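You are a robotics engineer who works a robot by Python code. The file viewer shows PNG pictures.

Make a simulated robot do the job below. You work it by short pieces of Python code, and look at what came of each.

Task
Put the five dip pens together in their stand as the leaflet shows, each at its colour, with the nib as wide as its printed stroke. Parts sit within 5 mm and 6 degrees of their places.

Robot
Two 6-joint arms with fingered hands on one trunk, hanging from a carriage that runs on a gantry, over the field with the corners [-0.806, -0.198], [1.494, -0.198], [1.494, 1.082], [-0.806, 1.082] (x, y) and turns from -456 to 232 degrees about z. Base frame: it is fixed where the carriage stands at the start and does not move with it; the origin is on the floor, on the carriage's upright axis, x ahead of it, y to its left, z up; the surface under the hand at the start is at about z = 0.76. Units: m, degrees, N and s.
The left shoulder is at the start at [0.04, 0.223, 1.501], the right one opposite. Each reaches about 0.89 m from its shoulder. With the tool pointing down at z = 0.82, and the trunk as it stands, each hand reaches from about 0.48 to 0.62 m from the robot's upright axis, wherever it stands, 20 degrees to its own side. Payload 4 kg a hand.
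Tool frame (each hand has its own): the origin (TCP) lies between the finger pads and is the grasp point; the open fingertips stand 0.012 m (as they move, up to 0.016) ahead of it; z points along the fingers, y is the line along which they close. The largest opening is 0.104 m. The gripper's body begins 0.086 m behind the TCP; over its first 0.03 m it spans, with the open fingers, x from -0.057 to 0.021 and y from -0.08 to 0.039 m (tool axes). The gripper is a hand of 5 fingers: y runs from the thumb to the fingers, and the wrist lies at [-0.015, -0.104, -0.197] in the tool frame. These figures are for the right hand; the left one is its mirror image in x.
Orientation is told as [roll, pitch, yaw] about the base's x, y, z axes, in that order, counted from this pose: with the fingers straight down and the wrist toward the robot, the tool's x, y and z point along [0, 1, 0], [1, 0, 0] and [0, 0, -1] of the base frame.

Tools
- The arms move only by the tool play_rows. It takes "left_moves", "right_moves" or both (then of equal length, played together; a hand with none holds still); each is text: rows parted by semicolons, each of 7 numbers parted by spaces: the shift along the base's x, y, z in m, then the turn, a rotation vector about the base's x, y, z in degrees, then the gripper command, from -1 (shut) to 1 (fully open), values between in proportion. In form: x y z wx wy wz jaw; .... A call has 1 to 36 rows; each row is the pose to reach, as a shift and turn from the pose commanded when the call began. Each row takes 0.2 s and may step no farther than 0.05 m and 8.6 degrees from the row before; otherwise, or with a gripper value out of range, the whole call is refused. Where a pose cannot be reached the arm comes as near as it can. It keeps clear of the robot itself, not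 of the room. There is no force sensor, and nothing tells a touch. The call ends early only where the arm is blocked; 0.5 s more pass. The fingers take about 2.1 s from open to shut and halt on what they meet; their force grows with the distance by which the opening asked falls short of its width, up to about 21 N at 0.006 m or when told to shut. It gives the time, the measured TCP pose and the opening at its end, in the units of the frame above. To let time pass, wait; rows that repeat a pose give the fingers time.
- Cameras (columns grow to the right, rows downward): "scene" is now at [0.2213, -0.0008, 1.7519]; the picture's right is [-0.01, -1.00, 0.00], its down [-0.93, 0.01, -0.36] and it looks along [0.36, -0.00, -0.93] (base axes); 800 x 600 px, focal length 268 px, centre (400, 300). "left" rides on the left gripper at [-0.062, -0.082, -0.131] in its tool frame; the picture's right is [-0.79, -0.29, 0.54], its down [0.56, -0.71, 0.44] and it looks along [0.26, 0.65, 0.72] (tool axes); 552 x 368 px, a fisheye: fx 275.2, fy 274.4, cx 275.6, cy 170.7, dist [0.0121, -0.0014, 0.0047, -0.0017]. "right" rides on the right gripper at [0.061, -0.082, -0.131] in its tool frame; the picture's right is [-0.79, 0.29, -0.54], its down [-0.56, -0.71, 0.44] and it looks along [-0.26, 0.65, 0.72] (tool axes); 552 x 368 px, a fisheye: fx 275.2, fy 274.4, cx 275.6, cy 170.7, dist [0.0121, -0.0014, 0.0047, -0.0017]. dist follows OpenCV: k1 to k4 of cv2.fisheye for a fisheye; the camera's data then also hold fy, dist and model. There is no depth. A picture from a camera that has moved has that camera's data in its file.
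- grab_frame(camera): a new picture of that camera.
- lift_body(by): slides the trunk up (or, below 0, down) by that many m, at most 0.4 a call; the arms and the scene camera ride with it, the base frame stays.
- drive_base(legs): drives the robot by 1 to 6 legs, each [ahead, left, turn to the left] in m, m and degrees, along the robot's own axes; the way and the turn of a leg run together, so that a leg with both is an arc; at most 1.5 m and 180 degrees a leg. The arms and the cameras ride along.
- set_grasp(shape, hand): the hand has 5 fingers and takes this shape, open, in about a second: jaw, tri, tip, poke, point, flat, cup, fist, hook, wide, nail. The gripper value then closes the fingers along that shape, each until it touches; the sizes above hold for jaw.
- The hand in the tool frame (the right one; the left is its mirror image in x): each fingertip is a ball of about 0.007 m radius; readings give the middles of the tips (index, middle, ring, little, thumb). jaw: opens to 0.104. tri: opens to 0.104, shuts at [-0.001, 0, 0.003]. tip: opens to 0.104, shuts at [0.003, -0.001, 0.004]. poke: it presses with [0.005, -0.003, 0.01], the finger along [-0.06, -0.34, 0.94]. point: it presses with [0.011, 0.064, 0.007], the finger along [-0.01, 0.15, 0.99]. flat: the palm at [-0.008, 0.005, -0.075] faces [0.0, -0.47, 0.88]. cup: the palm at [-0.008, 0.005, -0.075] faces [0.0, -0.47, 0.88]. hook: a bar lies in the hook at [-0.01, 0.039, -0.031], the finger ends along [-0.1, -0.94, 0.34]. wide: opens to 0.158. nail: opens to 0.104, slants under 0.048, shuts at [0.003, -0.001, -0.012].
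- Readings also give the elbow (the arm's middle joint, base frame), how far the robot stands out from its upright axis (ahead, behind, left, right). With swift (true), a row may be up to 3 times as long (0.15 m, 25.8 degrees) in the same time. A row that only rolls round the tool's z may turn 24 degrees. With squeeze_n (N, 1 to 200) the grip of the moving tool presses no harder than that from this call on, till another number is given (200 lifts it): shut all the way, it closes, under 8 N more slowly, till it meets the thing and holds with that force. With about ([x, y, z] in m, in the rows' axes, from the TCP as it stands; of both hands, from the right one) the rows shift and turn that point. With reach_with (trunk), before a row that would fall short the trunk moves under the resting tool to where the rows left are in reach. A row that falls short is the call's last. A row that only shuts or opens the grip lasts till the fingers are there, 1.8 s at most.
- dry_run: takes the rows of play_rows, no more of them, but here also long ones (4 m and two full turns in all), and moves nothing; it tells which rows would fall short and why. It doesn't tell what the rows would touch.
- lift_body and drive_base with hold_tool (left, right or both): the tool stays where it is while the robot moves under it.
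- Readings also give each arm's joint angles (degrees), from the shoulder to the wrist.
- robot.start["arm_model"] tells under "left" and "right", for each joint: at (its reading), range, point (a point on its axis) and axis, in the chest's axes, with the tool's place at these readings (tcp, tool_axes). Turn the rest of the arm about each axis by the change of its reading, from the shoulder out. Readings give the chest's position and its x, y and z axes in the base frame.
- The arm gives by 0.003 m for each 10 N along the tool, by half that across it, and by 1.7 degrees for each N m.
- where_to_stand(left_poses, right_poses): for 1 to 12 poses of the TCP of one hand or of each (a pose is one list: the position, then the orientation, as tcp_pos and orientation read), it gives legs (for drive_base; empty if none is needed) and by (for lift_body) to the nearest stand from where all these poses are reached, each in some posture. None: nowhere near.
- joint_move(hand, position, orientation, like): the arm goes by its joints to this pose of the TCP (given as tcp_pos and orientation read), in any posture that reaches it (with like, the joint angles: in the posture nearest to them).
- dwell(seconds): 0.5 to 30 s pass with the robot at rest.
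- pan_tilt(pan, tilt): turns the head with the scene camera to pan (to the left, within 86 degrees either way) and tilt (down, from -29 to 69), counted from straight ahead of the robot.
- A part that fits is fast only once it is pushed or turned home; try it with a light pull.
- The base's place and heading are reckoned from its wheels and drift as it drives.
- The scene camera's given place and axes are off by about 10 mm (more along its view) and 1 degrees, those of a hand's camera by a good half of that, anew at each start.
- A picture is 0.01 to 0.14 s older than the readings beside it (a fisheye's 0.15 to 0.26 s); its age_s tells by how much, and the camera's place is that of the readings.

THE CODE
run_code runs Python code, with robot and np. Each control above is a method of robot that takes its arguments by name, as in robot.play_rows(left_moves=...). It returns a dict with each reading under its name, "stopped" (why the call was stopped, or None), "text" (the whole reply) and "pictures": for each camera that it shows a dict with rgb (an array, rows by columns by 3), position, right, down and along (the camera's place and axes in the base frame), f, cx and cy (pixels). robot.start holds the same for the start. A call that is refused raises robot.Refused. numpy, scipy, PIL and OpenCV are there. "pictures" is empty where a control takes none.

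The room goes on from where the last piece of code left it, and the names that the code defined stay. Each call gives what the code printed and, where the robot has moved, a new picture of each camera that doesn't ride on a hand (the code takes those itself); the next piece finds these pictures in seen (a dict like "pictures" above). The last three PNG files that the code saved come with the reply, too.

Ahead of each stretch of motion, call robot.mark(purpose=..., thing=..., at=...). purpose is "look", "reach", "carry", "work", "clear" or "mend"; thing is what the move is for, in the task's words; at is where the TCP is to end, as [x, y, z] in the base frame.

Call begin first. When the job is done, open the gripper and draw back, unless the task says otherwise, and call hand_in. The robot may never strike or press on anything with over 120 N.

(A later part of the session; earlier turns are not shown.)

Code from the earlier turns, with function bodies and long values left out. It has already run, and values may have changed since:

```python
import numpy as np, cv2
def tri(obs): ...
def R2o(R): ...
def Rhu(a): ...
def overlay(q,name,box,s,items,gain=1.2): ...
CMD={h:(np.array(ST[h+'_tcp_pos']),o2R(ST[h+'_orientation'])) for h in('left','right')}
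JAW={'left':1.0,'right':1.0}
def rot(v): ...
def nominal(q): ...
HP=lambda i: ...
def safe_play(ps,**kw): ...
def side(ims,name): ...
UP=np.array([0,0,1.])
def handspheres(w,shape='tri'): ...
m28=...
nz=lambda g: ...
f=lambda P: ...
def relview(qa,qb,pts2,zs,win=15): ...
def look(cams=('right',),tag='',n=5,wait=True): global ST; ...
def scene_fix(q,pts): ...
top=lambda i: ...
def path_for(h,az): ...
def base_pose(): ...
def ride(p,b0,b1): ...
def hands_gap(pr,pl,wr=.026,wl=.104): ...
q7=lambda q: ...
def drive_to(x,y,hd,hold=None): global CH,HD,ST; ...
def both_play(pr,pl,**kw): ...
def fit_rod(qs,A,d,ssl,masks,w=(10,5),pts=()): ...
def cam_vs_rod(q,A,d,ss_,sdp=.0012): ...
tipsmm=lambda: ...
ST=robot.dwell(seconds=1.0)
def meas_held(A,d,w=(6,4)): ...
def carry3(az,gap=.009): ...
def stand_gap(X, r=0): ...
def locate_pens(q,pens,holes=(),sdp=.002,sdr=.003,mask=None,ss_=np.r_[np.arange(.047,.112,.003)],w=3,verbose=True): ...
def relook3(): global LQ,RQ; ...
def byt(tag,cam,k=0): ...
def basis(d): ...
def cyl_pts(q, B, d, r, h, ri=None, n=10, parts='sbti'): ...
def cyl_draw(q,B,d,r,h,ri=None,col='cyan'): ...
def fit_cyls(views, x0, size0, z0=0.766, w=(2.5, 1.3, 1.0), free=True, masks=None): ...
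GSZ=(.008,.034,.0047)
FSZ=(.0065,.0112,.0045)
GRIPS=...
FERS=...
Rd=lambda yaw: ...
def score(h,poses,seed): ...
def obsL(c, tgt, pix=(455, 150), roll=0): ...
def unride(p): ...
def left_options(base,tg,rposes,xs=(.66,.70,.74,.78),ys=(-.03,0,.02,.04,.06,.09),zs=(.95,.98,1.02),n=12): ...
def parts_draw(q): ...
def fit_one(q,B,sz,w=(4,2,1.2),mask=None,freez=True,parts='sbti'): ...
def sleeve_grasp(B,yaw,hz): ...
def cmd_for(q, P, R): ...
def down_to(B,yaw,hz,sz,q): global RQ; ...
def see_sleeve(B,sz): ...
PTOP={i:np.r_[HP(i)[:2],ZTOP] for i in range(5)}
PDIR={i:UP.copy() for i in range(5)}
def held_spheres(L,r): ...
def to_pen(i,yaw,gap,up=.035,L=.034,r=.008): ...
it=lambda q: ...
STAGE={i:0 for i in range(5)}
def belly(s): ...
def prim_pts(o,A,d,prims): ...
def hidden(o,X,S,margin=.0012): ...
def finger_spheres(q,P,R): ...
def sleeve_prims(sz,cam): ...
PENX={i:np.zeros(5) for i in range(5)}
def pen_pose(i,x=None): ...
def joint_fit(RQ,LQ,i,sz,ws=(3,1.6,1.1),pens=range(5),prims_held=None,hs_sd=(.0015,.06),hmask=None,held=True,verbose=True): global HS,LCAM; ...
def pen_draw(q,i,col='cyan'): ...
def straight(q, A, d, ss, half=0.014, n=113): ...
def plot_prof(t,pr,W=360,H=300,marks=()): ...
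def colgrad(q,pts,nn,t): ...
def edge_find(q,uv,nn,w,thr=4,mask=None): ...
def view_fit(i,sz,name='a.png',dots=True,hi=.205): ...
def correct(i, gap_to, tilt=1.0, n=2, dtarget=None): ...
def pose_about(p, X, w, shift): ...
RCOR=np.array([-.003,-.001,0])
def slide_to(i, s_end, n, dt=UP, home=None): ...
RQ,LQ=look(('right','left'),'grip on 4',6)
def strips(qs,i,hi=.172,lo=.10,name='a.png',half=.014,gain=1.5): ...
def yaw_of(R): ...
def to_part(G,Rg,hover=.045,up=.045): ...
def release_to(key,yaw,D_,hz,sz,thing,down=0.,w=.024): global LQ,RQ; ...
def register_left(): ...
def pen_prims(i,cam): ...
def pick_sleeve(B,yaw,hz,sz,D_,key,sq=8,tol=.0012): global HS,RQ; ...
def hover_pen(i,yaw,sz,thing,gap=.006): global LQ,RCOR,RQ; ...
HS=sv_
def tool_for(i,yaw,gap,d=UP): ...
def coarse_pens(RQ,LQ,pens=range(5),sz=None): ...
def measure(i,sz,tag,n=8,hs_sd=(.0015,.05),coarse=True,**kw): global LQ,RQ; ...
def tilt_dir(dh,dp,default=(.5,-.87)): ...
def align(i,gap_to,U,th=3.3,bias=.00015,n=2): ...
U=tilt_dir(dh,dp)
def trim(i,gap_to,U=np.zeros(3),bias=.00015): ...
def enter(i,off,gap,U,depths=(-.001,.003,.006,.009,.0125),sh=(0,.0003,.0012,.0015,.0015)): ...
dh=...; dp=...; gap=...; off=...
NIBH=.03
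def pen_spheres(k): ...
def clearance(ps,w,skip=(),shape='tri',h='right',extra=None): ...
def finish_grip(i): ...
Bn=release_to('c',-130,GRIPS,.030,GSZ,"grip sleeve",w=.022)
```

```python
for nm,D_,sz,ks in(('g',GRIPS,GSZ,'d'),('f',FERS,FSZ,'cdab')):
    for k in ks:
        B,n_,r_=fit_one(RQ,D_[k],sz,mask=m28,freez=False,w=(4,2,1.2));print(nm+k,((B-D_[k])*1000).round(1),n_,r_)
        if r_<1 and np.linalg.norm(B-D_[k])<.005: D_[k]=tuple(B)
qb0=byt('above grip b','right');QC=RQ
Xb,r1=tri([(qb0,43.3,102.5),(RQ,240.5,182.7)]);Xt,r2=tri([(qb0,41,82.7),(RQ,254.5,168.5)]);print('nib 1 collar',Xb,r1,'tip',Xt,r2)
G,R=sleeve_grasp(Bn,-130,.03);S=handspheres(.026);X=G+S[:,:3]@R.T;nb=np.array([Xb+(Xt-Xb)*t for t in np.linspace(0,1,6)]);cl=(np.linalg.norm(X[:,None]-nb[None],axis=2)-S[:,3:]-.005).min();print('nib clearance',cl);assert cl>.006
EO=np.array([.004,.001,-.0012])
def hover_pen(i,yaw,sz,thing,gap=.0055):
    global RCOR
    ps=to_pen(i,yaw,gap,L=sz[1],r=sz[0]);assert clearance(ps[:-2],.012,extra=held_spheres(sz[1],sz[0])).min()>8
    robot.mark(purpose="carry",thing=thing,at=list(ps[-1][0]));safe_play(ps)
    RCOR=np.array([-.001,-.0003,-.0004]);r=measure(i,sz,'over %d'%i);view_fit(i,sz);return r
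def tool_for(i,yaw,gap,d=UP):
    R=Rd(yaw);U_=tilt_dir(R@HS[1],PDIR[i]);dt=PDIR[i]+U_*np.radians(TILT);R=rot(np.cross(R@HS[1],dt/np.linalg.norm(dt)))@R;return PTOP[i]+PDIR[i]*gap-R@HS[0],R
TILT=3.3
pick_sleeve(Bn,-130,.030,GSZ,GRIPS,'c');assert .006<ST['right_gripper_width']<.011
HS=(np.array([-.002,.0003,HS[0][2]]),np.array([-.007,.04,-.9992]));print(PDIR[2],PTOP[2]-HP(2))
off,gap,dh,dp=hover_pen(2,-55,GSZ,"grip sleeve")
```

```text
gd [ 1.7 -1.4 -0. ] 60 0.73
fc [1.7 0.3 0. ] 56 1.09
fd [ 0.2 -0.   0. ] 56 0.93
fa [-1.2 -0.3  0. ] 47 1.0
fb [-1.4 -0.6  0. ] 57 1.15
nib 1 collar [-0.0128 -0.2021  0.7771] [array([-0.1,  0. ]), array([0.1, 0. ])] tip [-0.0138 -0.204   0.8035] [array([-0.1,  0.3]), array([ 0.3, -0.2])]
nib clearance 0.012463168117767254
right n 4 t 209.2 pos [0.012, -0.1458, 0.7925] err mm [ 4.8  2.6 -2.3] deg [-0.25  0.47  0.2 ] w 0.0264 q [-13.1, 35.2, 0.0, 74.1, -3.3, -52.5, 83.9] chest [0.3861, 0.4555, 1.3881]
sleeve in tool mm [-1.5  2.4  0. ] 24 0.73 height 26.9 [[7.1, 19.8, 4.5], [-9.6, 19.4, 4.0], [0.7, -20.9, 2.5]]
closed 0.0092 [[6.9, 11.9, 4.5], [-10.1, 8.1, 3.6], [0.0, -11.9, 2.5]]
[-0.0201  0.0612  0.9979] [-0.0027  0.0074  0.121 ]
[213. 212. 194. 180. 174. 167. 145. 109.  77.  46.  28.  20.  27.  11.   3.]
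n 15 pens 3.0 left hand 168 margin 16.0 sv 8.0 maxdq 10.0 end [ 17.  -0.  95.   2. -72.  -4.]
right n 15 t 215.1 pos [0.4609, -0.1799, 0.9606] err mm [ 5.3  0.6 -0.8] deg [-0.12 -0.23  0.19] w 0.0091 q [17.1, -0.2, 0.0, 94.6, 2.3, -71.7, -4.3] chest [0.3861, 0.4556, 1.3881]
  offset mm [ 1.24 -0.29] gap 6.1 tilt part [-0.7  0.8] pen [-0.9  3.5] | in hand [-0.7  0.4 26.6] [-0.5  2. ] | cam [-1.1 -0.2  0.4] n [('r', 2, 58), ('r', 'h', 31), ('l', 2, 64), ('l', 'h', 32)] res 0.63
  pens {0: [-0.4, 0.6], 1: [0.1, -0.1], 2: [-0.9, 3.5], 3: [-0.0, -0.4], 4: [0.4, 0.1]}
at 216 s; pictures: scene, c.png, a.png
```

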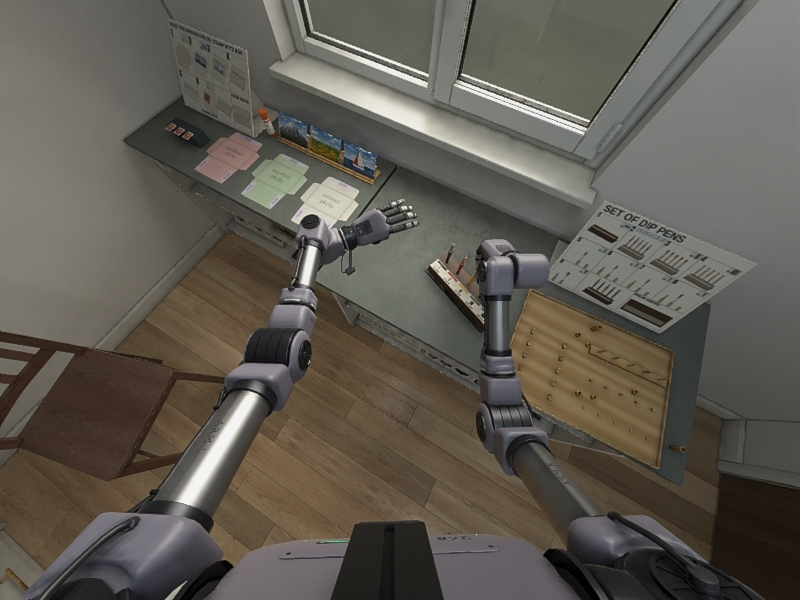

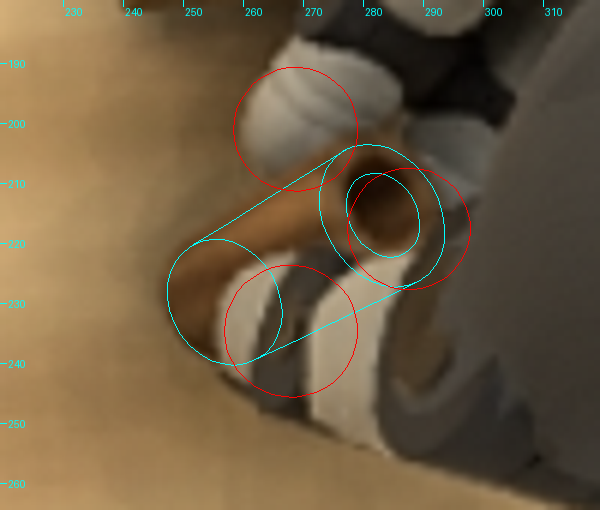

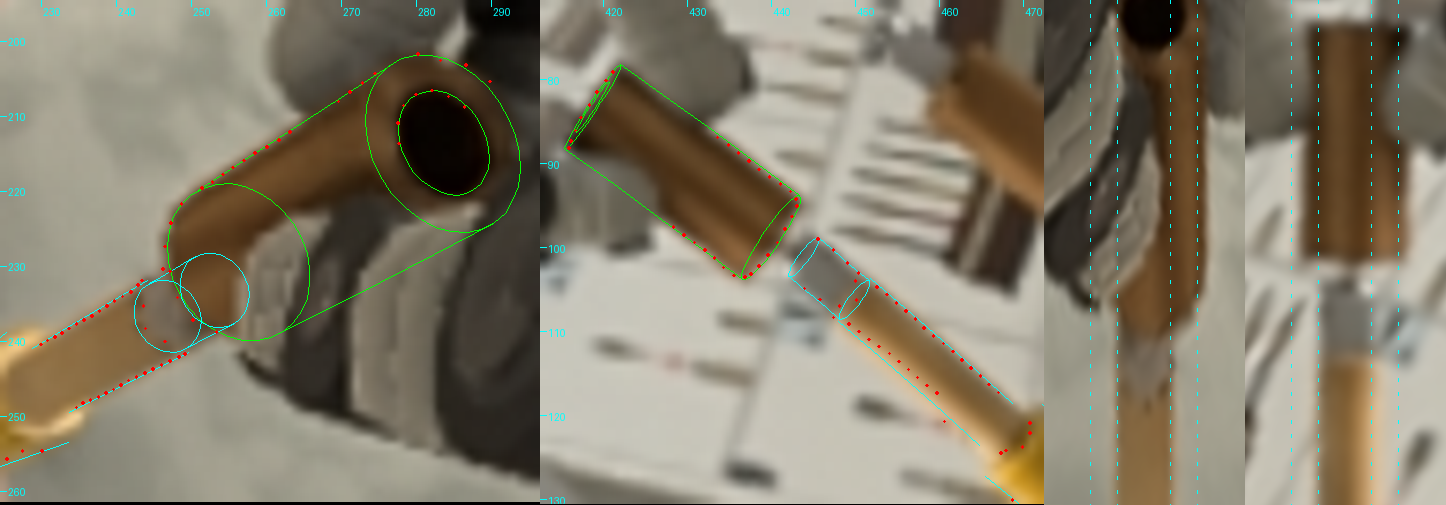

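```python
def put_grip(i):
    global off,gap,dh,dp,U
    U=tilt_dir(dh,dp);rel=(dh-dp)[:2]-U[:2]*np.radians(3.2)
    safe_play(align(i,.0025,U) if np.linalg.norm(rel)>np.radians(1.2) else trim(i,.0022,U),quiet=True);off,gap,dh,dp=measure(i,GSZ,'over %d'%i,hs_sd=(.0006,.02))
    if np.linalg.norm(off-U*.00015)>.0006:
        safe_play(trim(i,.0018,U),quiet=True);off,gap,dh,dp=measure(i,GSZ,'over %d'%i,hs_sd=(.0006,.02))
    view_fit(i,GSZ,'b.png')
    if np.linalg.norm(off-U*.00015)>.0007: print('not aligned');return False
    robot.mark(purpose="work",thing="grip sleeve",at=list(PTOP[i]-[0,0,.016]))
    enter(i,off,gap,U);off,gap,dh,dp=measure(i,GSZ,'on %d'%i,hs_sd=(.001,.03));view_fit(i,GSZ,hi=.19);return gap<-.011
ok_=put_grip(2);print(ok_)
```

```text
offset mm [-0.47 -0.31] gap 2.8 tilt part [-0.9  0.6] pen [-1.   3.5] | in hand [-0.8  0.6 27. ] [-0.6  2.2] | cam [-0.7 -0.6 -0. ] n [('r', 2, 57), ('r', 'h', 31), ('l', 2, 62), ('l', 'h', 32)] res 0.68
  pens {0: [-0.4, 0.6], 1: [0.1, -0.3], 2: [-1.0, 3.5], 3: [-0.2, -0.6], 4: [0.1, -0.1]}
  lag grew by mm [ 1.3 -0.4 -0.4]
  offset mm [ 0.32 -0.03] gap -11.9 tilt part [ 0.5 -1.1] pen [-1.   3.1] | in hand [-0.6 -0.5 26.5] [-0.5  4.3] | cam [-1.5  0.1  0.1] n [('r', 2, 40), ('r', 'h', 33), ('l', 2, 49), ('l', 'h', 33)] res 0.65
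  pens {0: [-0.4, 0.6], 1: [0.1, -0.2], 2: [-1.0, 3.1], 3: [-0.1, -0.5], 4: [0.2, 0.1]}
True
at 219 s; pictures: scene, b.png, a.png
```

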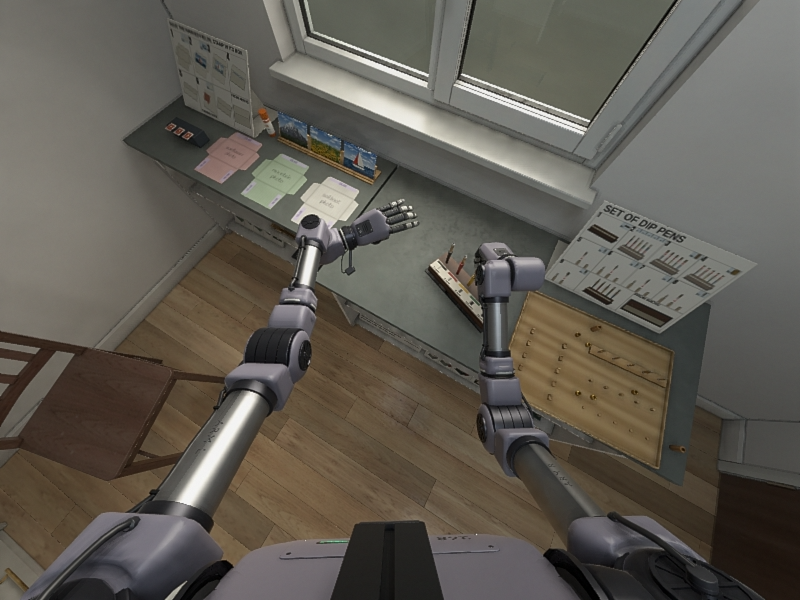

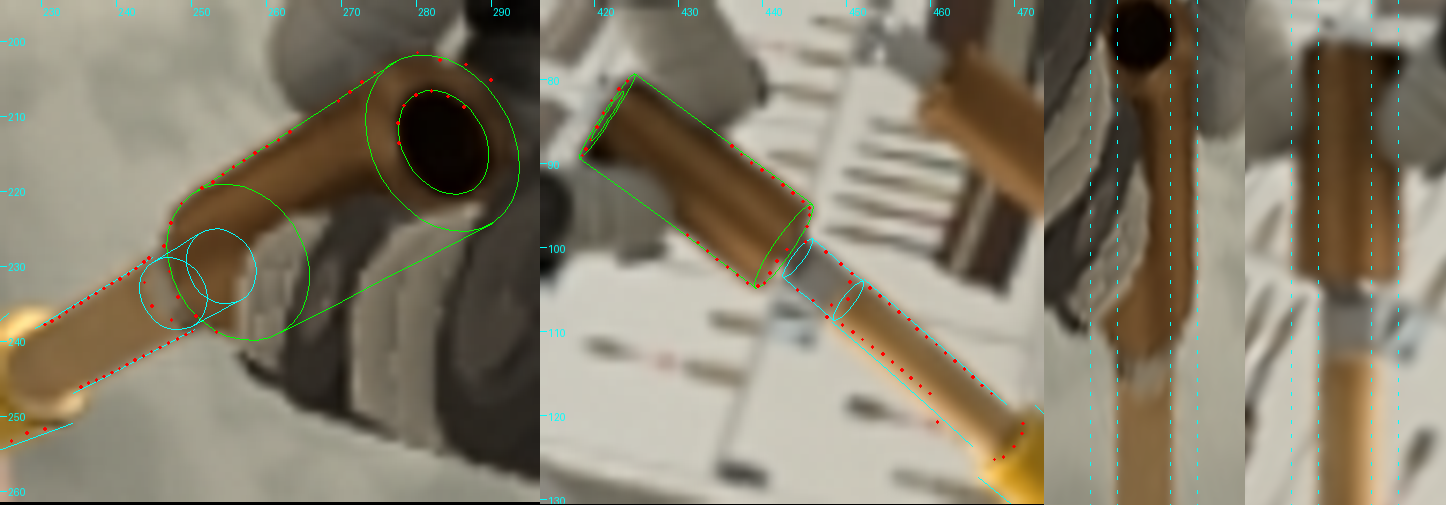

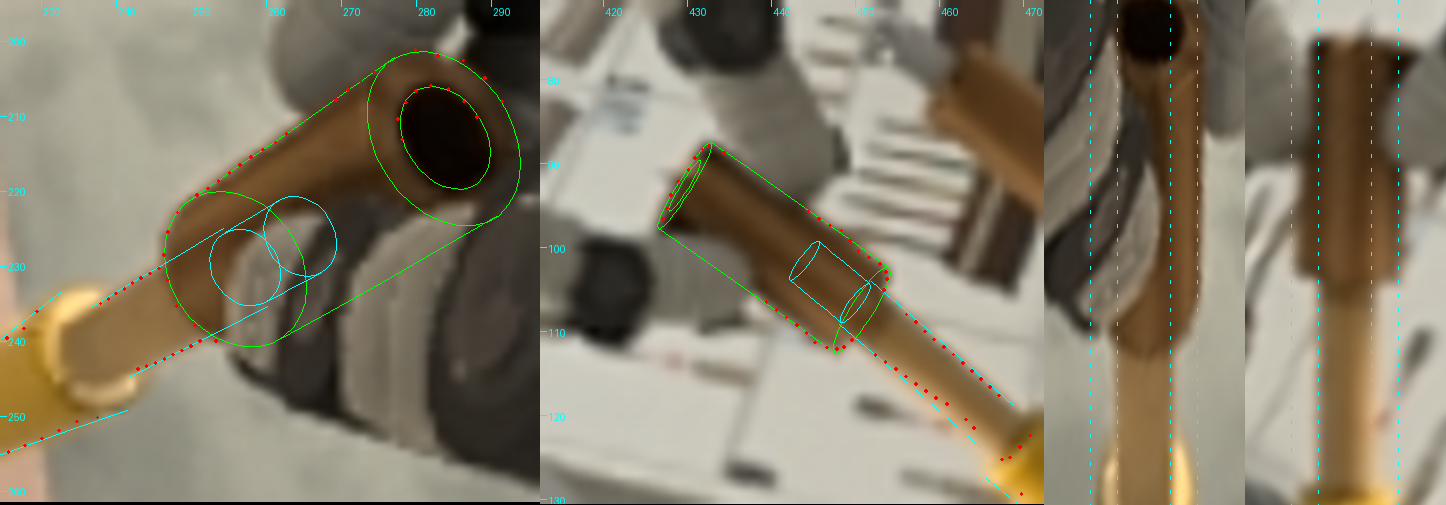

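```python
import inspect
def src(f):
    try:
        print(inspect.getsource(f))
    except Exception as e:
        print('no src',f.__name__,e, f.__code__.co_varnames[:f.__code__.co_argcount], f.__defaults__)
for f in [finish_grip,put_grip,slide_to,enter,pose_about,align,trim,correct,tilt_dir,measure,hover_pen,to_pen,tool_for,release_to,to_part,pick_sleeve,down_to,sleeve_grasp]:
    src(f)
print(CMD,JAW,STAGE,HS,off,gap)
```

```text
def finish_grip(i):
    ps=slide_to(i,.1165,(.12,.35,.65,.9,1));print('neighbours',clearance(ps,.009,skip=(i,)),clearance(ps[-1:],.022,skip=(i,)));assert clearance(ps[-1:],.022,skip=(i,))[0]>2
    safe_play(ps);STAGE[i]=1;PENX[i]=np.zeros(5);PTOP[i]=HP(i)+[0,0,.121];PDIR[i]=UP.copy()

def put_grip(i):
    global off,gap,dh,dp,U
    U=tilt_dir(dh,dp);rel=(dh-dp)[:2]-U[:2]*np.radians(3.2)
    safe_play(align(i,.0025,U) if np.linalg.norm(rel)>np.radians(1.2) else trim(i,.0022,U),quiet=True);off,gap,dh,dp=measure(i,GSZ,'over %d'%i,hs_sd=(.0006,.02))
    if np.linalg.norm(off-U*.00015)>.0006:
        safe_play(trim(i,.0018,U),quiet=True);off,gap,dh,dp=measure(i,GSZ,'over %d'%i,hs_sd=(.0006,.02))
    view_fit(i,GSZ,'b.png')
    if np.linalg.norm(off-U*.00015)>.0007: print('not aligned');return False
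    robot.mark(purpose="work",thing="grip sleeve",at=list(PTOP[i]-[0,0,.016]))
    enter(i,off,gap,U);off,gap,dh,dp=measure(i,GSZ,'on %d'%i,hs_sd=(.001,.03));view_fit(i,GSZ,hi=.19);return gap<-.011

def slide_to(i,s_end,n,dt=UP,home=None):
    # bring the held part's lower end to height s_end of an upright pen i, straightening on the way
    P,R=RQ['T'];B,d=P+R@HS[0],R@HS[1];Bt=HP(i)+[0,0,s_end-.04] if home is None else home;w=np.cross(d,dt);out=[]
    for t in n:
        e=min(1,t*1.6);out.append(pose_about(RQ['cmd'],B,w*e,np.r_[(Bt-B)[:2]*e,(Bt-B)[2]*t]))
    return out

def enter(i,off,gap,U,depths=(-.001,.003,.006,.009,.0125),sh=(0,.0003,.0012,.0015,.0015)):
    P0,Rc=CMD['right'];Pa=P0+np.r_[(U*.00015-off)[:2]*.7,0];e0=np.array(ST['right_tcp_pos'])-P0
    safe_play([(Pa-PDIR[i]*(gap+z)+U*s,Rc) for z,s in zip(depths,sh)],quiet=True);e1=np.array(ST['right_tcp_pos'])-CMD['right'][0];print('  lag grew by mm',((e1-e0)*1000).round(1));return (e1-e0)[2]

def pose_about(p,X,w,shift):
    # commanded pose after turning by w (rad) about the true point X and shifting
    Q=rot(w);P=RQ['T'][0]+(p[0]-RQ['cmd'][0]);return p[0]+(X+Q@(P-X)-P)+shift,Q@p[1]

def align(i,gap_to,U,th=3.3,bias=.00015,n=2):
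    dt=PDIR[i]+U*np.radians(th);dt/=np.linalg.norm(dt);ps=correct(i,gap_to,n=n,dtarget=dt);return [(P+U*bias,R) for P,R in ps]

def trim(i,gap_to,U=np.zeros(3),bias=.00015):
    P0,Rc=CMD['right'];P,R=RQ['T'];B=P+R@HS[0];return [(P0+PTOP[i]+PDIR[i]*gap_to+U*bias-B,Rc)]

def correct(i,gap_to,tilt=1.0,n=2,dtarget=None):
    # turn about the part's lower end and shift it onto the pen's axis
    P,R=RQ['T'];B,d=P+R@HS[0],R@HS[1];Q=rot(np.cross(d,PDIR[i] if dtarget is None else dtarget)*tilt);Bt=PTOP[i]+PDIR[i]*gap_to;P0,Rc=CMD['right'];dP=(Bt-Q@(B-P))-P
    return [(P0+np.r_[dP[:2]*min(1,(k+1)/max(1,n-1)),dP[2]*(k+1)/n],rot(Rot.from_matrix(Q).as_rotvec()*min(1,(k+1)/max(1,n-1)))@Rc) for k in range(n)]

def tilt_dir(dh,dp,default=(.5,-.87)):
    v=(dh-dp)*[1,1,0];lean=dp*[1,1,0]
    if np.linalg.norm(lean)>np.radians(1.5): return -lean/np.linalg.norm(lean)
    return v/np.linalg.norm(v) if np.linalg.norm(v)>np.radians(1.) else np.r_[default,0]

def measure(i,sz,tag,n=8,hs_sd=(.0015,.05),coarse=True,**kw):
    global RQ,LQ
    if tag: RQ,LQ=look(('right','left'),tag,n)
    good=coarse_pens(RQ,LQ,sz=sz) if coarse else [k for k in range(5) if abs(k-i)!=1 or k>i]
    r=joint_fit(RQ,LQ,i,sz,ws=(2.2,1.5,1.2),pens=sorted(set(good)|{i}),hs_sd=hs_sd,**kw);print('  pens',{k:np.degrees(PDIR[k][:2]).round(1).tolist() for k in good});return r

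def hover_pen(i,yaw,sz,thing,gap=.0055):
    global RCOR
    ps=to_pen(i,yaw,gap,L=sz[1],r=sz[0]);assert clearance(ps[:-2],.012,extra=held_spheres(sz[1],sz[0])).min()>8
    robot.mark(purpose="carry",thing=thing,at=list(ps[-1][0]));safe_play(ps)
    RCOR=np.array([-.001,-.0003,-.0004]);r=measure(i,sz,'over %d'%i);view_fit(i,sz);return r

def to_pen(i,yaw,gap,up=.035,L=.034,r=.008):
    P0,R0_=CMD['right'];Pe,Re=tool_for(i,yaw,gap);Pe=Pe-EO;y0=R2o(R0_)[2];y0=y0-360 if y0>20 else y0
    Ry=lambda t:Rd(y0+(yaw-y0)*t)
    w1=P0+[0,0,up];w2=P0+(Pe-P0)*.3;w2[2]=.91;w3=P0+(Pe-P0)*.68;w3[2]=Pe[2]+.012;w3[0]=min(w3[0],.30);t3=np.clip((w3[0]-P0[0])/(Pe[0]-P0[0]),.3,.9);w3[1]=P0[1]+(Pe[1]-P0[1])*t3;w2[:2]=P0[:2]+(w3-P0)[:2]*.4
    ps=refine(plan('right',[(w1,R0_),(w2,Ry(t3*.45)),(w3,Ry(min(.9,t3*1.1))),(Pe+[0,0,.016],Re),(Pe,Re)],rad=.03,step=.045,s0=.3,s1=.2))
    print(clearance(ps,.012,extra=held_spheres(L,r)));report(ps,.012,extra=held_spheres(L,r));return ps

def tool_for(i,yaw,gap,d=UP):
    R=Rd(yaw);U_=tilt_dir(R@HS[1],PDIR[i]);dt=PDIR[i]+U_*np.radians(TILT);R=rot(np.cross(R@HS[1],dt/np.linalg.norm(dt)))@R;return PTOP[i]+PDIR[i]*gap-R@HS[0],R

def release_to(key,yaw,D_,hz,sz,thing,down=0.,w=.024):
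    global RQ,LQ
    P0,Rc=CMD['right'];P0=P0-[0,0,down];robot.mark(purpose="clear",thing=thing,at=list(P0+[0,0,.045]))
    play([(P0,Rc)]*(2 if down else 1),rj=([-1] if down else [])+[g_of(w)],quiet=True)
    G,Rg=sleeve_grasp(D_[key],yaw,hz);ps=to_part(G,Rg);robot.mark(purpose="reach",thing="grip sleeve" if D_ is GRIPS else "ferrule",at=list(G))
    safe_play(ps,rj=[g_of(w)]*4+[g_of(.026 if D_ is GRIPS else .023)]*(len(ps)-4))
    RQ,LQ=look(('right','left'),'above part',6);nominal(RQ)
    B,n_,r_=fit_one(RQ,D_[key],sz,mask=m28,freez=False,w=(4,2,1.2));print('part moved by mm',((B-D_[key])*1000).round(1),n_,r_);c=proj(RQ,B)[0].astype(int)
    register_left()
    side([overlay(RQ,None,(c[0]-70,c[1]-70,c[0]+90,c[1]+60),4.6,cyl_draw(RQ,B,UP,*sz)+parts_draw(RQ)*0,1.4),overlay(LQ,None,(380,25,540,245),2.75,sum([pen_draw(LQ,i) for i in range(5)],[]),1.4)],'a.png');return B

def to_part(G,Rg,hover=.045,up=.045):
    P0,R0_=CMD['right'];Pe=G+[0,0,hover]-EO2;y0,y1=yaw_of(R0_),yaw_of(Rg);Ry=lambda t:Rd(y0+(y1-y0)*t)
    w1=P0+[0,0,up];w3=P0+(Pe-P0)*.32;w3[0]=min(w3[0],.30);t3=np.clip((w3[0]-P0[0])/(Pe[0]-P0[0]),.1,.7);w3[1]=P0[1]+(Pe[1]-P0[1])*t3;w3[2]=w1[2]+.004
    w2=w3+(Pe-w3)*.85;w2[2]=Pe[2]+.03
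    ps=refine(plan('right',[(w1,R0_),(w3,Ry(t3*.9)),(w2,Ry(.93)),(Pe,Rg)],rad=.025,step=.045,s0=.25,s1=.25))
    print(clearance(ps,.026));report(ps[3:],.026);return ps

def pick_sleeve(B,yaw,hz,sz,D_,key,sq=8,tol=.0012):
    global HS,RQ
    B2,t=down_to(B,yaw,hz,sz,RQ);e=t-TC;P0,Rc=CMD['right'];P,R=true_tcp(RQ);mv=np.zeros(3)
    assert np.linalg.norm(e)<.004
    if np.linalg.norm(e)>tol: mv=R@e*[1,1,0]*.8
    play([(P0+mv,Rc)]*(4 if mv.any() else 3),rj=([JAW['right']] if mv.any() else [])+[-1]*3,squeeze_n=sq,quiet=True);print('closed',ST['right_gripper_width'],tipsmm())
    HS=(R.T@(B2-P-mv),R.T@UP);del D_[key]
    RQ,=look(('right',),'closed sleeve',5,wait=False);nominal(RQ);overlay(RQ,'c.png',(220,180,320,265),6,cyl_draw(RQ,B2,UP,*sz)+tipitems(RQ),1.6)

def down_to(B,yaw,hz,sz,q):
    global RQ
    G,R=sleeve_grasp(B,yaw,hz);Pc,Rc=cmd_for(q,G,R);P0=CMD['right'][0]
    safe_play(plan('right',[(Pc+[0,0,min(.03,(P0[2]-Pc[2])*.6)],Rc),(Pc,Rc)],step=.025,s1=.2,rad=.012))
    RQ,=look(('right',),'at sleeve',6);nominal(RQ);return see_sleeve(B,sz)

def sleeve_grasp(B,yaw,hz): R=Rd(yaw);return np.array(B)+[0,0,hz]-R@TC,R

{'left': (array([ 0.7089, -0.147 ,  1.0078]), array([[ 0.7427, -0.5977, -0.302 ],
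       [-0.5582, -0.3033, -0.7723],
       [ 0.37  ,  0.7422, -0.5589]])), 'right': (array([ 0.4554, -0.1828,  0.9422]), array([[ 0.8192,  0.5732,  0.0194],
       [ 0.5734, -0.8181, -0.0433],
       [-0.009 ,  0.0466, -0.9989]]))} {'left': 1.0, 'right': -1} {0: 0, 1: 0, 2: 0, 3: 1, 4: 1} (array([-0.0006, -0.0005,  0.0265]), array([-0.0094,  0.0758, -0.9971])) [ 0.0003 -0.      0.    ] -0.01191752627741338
at 219 s; pictures: none, as the robot has not moved
```

```python
view_fit(2,GSZ,hi=.19)
side([overlay(RQ,None,(0,0,552,368),1.6,[],1.3),overlay(LQ,None,(0,0,552,368),1.6,[],1.3)],'b.png')
ps=slide_to(2,.1165,(.12,.35,.65,.9,1))
for P,R in ps: print((P-CMD['right'][0])*1000, R2o(R))
print(clearance(ps,.009,skip=(2,)),clearance(ps[-1:],.022,skip=(2,)))
```

```text
[ 0.3674 -1.0131 -3.9397] [ -0.5541  -2.8917 -54.9842]
[  1.0716  -2.955  -11.4918] [ -0.6285  -3.3187 -54.9802]
[  1.9136  -5.2768 -21.3434] [ -0.7176  -3.8293 -54.9746]
[  1.9136  -5.2768 -29.5412] [ -0.7176  -3.8293 -54.9746]
[  1.9136  -5.2768 -32.8204] [ -0.7176  -3.8293 -54.9746]
[27. 26. 25. 22. 21.] [18.]
at 219 s; pictures: a.png, b.png
```

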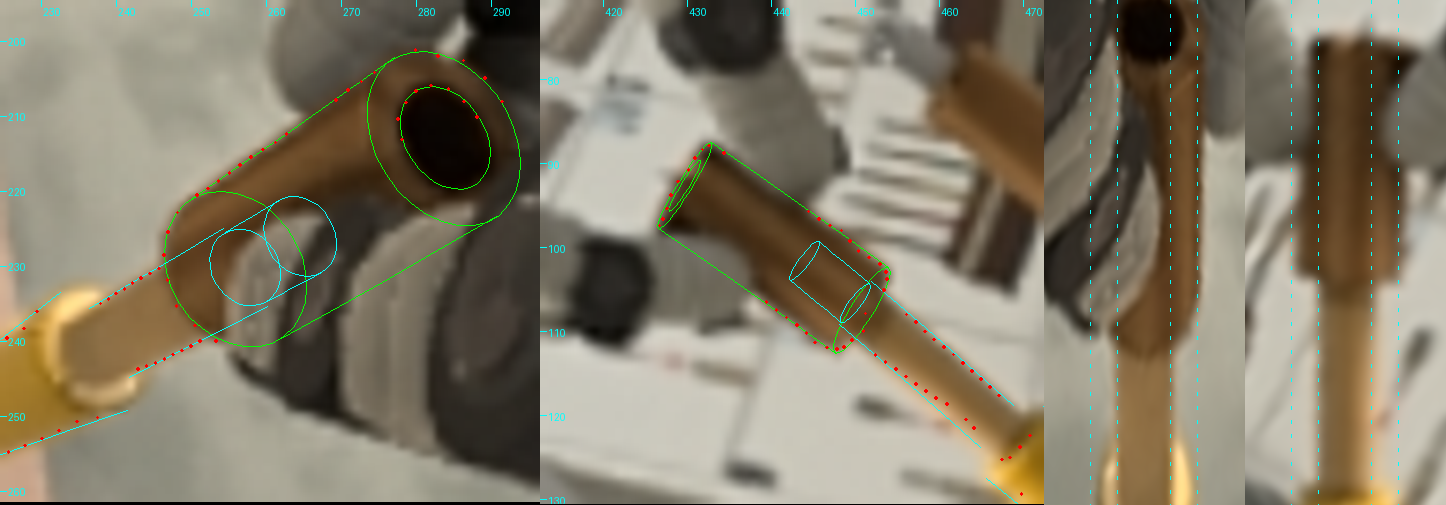

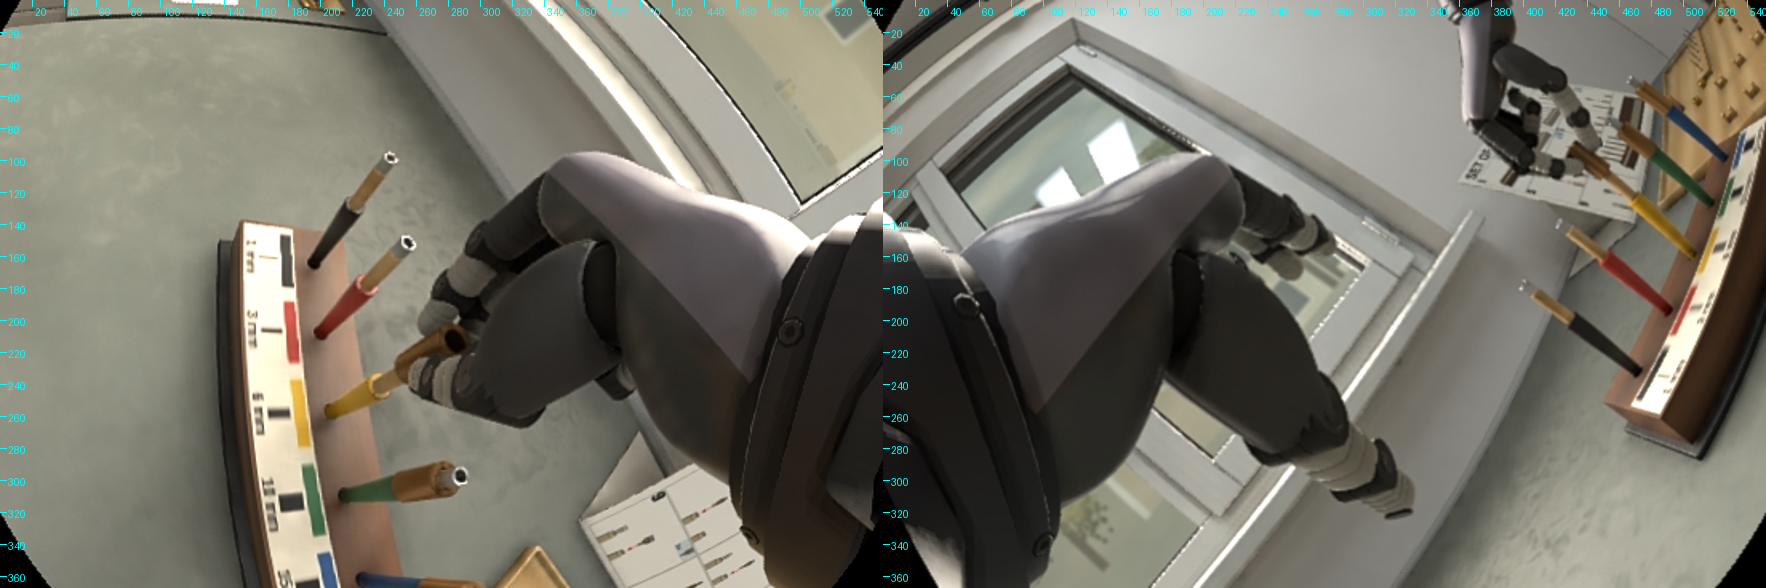

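```python
finish_grip(2)
RQ,LQ=look(('right','left'),'grip 2 home',6);nominal(RQ);register_left()
strips([RQ,LQ],2,hi=.175,lo=.10,name='a.png')
side([overlay(RQ,None,(150,150,350,320),3.6,[],1.3),overlay(LQ,None,(380,25,540,245),2.75,sum([pen_draw(LQ,i) for i in range(5)],[]),1.4)],'b.png')
```

```text
neighbours [27. 26. 25. 22. 21.] [18.]
right n 5 t 219.9 pos [0.4627, -0.1879, 0.9115] err mm [5.3 0.2 2.1] deg [-0.02 -0.28  0.09] w 0.0088 q [16.1, 0.2, 0.0, 86.0, 3.0, -61.2, -4.8] chest [0.3861, 0.4555, 1.3881]
at 220 s; pictures: scene, a.png, b.png
```

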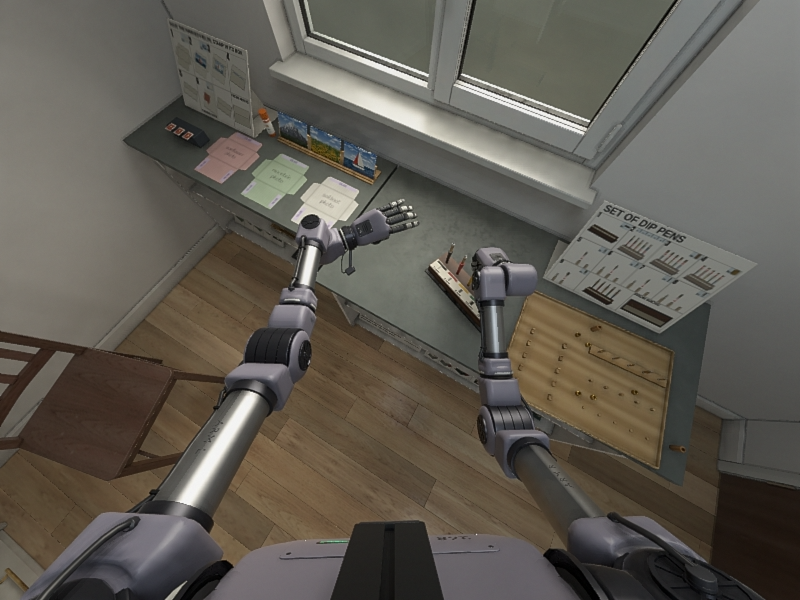

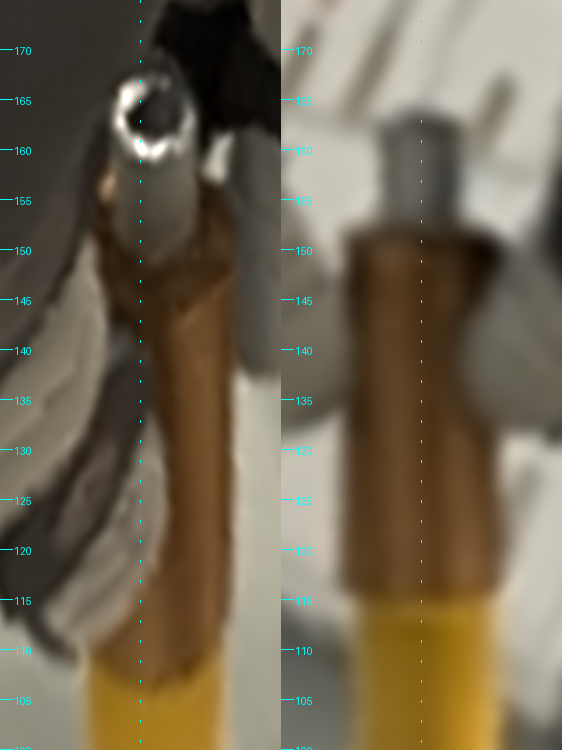

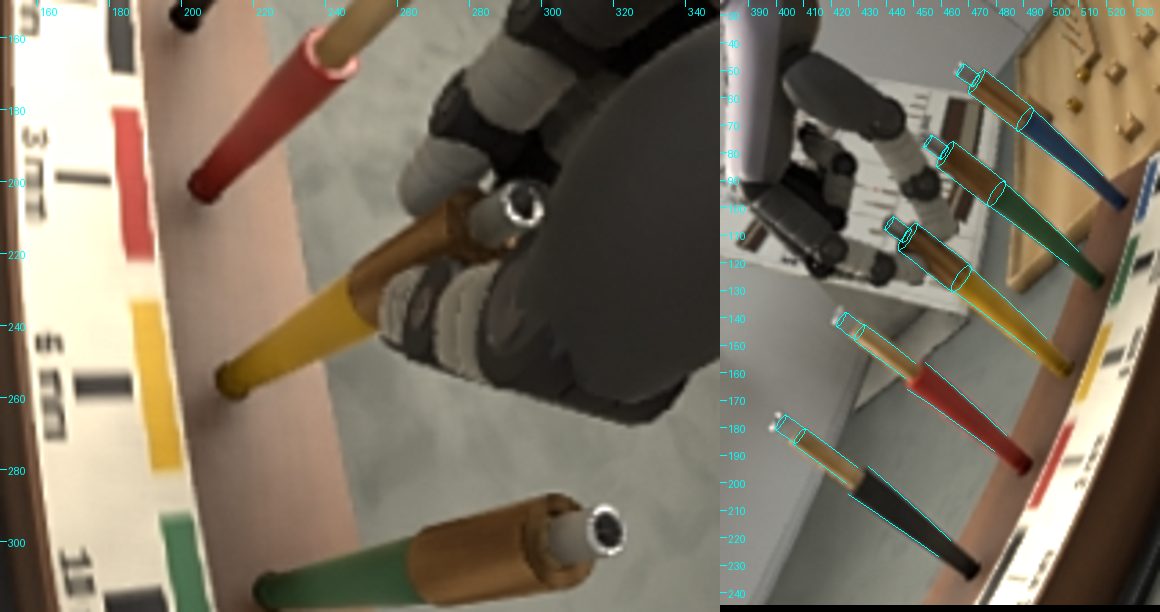

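```python
Bn=release_to('d',-115,GRIPS,.030,GSZ,"grip sleeve",w=.022)
```

```text
[  2.  14.  13.  35.  53.  84. 117. 141. 149. 165. 188. 208. 221. 228.]
n 11 pens 35.0 left hand 250 margin 33.0 sv 7.0 maxdq 8.0 end [ 10.  37.  55.  10. -44.  50.]
right n 14 t 225.2 pos [0.0232, -0.2723, 0.8407] err mm [ 5.3  2.4 -0.3] deg [-0.22 -0.23  0.3 ] w 0.0247 q [9.9, 37.4, 0.0, 55.2, 9.9, -43.8, 50.5] chest [0.3862, 0.4555, 1.3881]
part moved by mm [0.1 0.8 0. ] 43 0.86
at 226 s; pictures: scene, a.png
```

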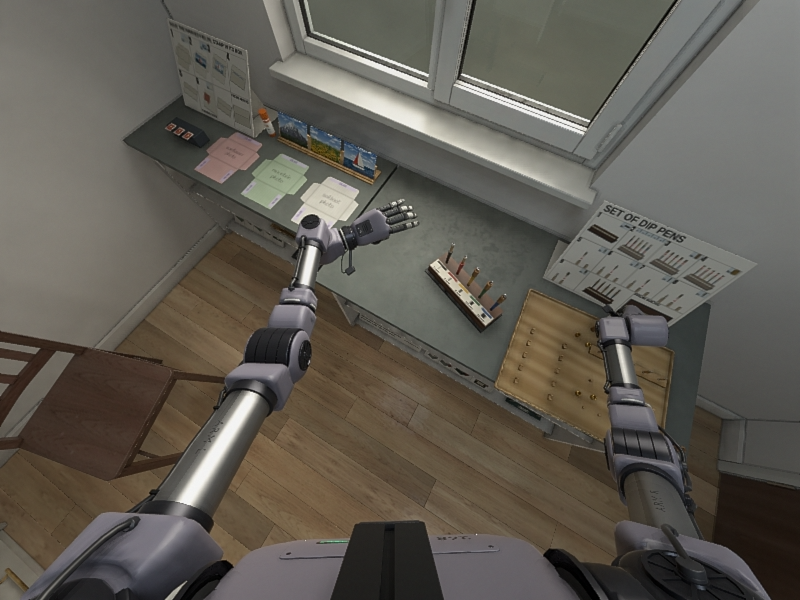

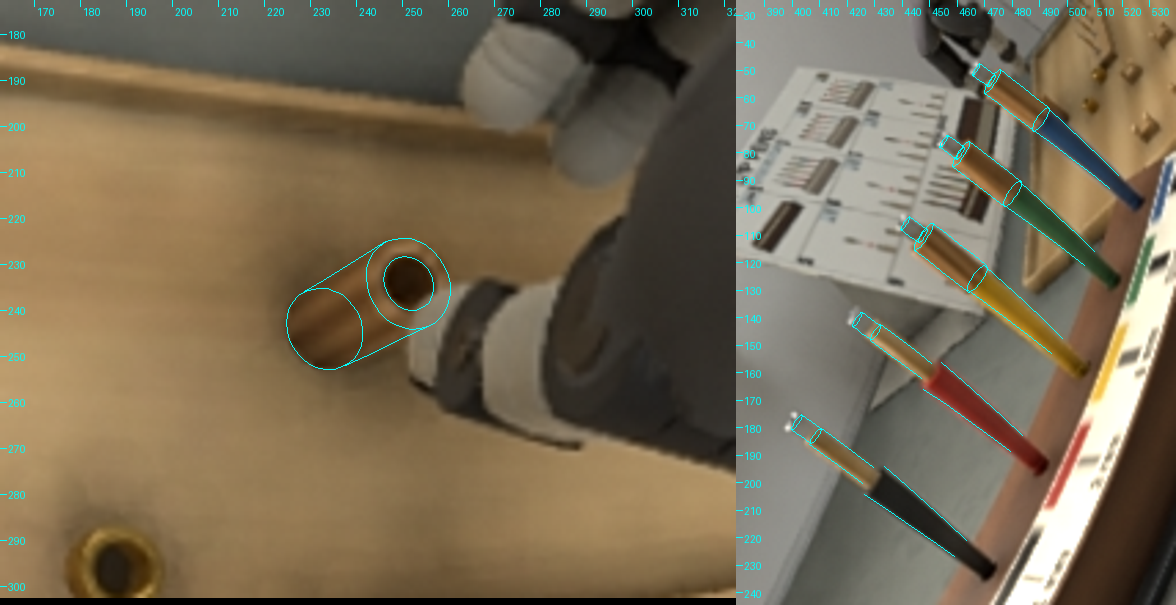

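```python
pick_sleeve(Bn,-115,.030,GSZ,GRIPS,'d');print(HS)
```

```text
right n 4 t 226.8 pos [0.0201, -0.2725, 0.7956] err mm [ 4.4  2.7 -0.6] deg [-0.27 -0.1   0.2 ] w 0.0247 q [17.6, 33.2, 0.0, 37.9, 5.7, -33.7, 47.8] chest [0.3862, 0.4555, 1.3881]
sleeve in tool mm [-1.   2.4 -0. ] 30 0.71 height 30.1 [[7.7, 20.4, 4.1], [-10.4, 20.2, 3.9], [0.0, -20.9, 3.0]]
closed 0.006 [[7.2, 12.6, 4.0], [-9.5, 9.1, 3.5], [-0.5, -10.7, 3.0]]
(array([-0.0013,  0.0013,  0.0301]), array([-0.0035, -0.0018, -0.9999]))
at 229 s; pictures: scene, a.png, c.png
```

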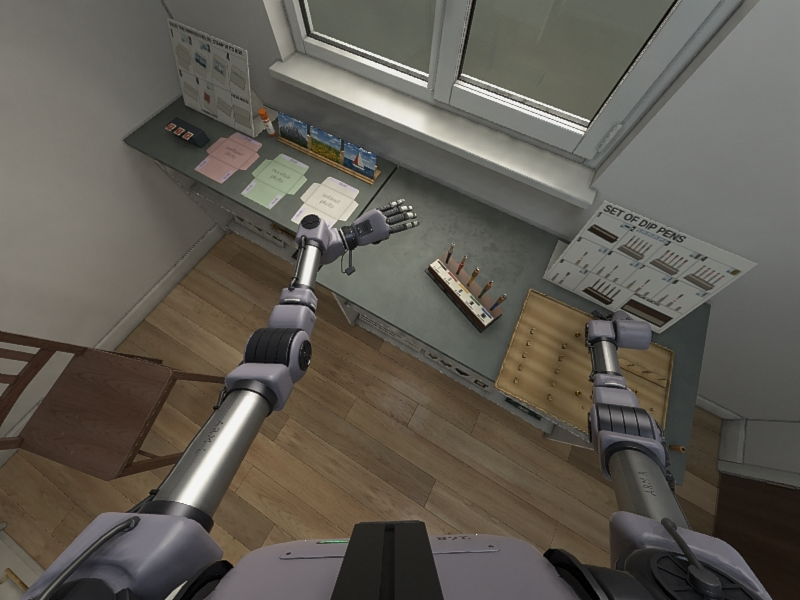

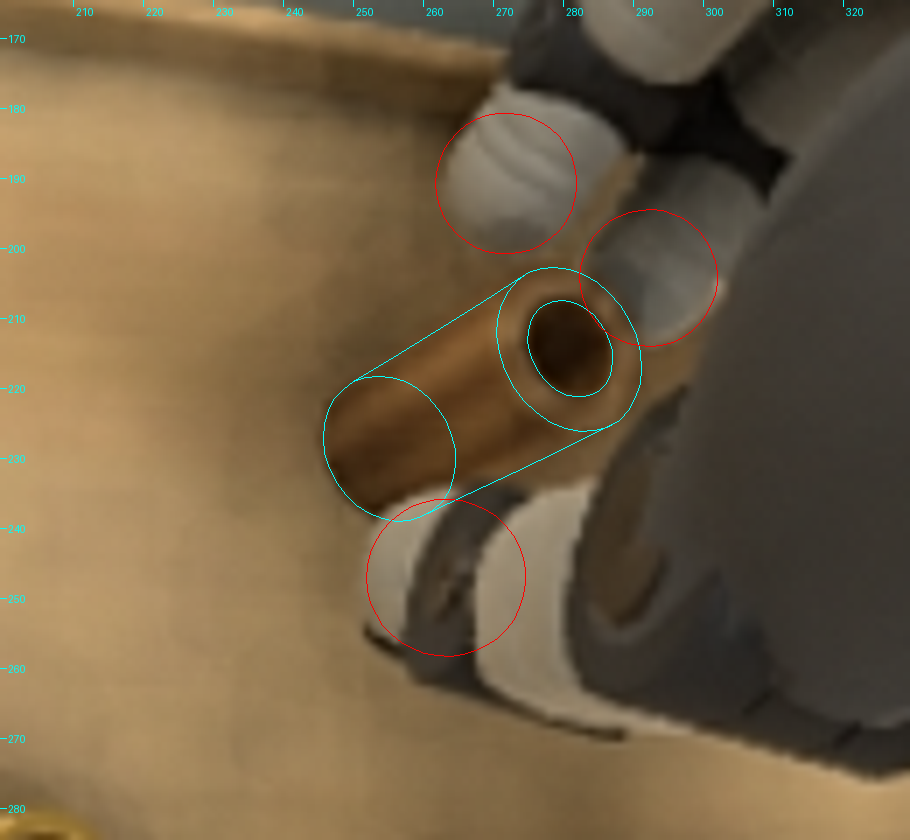

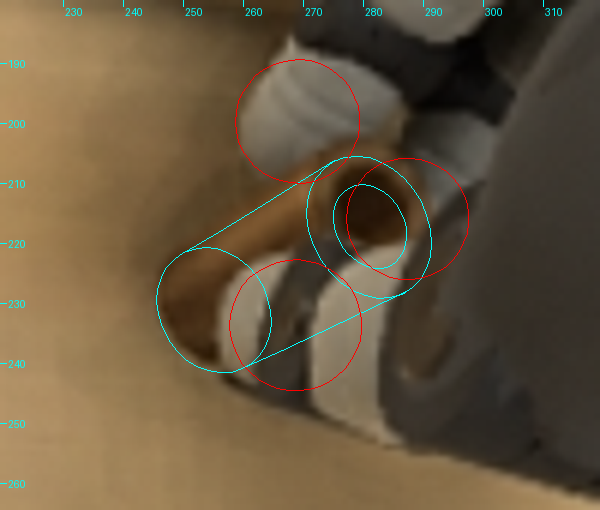

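```python
HS=(np.array([-.002,.0003,HS[0][2]]),np.array([-.007,.04,-.9992]))
off,gap,dh,dp=hover_pen(1,-50,GSZ,"grip sleeve")
```

```text
[223. 221. 200. 183. 172. 161. 155. 130. 104.  82.  66.  51.  30.  27.  11.   3.]
n 16 pens 3.0 left hand 124 margin 18.0 sv 5.6 maxdq 12.0 end [ 29.  -3.  78.   3. -72.  -9.]
right n 16 t 233.0 pos [0.5158, -0.212, 0.9622] err mm [ 4.5 -0.3 -1.5] deg [-0.51 -0.16  0.2 ] w 0.0069 q [29.2, -2.9, 0.0, 78.0, 2.8, -71.4, -8.8] chest [0.3861, 0.4555, 1.3881]
  offset mm [ 0.26 -3.53] gap 6.5 tilt part [ 1.2 -1.9] pen [0.2 0.4] | in hand [-1.3  0.7 28.8] [-0.2  1.5] | cam [-1.2  0.4  0.5] n [('r', 1, 63), ('r', 'h', 32), ('l', 1, 68), ('l', 'h', 34)] res 0.69
  pens {0: [-0.1, 0.8], 1: [0.2, 0.4], 2: [1.0, 0.7]}
at 234 s; pictures: scene, a.png
```

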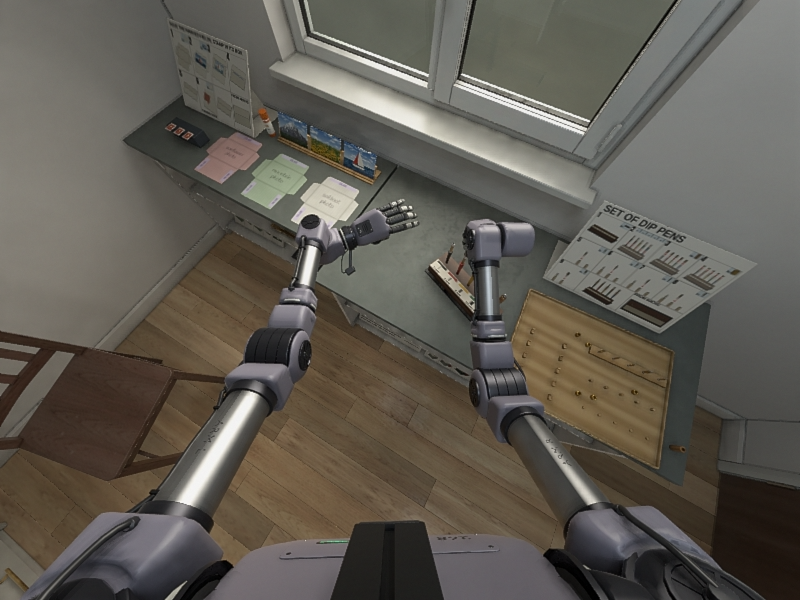

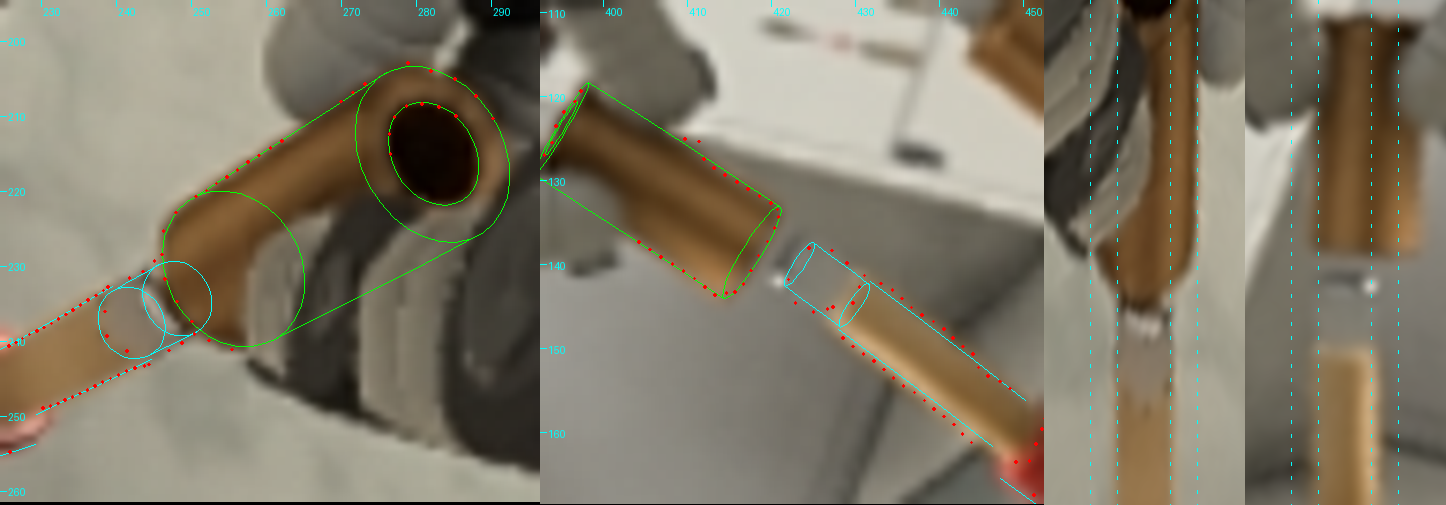

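```python
ok=put_grip(1);print(ok)
```

```text
offset mm [ 1.74 -1.66] gap 1.2 tilt part [ 0.9 -0.8] pen [-0.2  1.3] | in hand [-1.3  1.3 29.2] [0.3 0.7] | cam [-1.2  0.6  0.9] n [('r', 1, 57), ('r', 'h', 30), ('l', 1, 64), ('l', 'h', 35)] res 0.7
  pens {0: [-0.2, 0.8], 1: [-0.2, 1.3], 2: [0.5, 0.2]}
  offset mm [-0.54  0.11] gap 2.5 tilt part [ 0.7 -1.3] pen [-0.1  1. ] | in hand [-1.5  1.6 30. ] [-0.  1.] | cam [-1.6 -0.1  1.8] n [('r', 1, 56), ('r', 'h', 28), ('l', 1, 63), ('l', 'h', 33)] res 0.68
  pens {0: [-0.4, 0.6], 1: [-0.1, 1.0], 2: [0.4, 0.3], 3: [0.4, -0.2]}
  lag grew by mm [ 1.9 -1.3  6.2]
  offset mm [-0.53  0.02] gap -7.9 tilt part [ 2.8 -1.1] pen [ 0.9 -0.3] | in hand [-2.5  1.9 30.9] [1.6 2.5] | cam [-2.3  0.7  0.9] n [('r', 1, 44), ('r', 'h', 24), ('l', 1, 56), ('l', 'h', 23)] res 0.75
  pens {0: [-0.3, 0.7], 1: [0.9, -0.3], 2: [0.4, 0.3]}
False
at 238 s; pictures: scene, b.png, a.png
```

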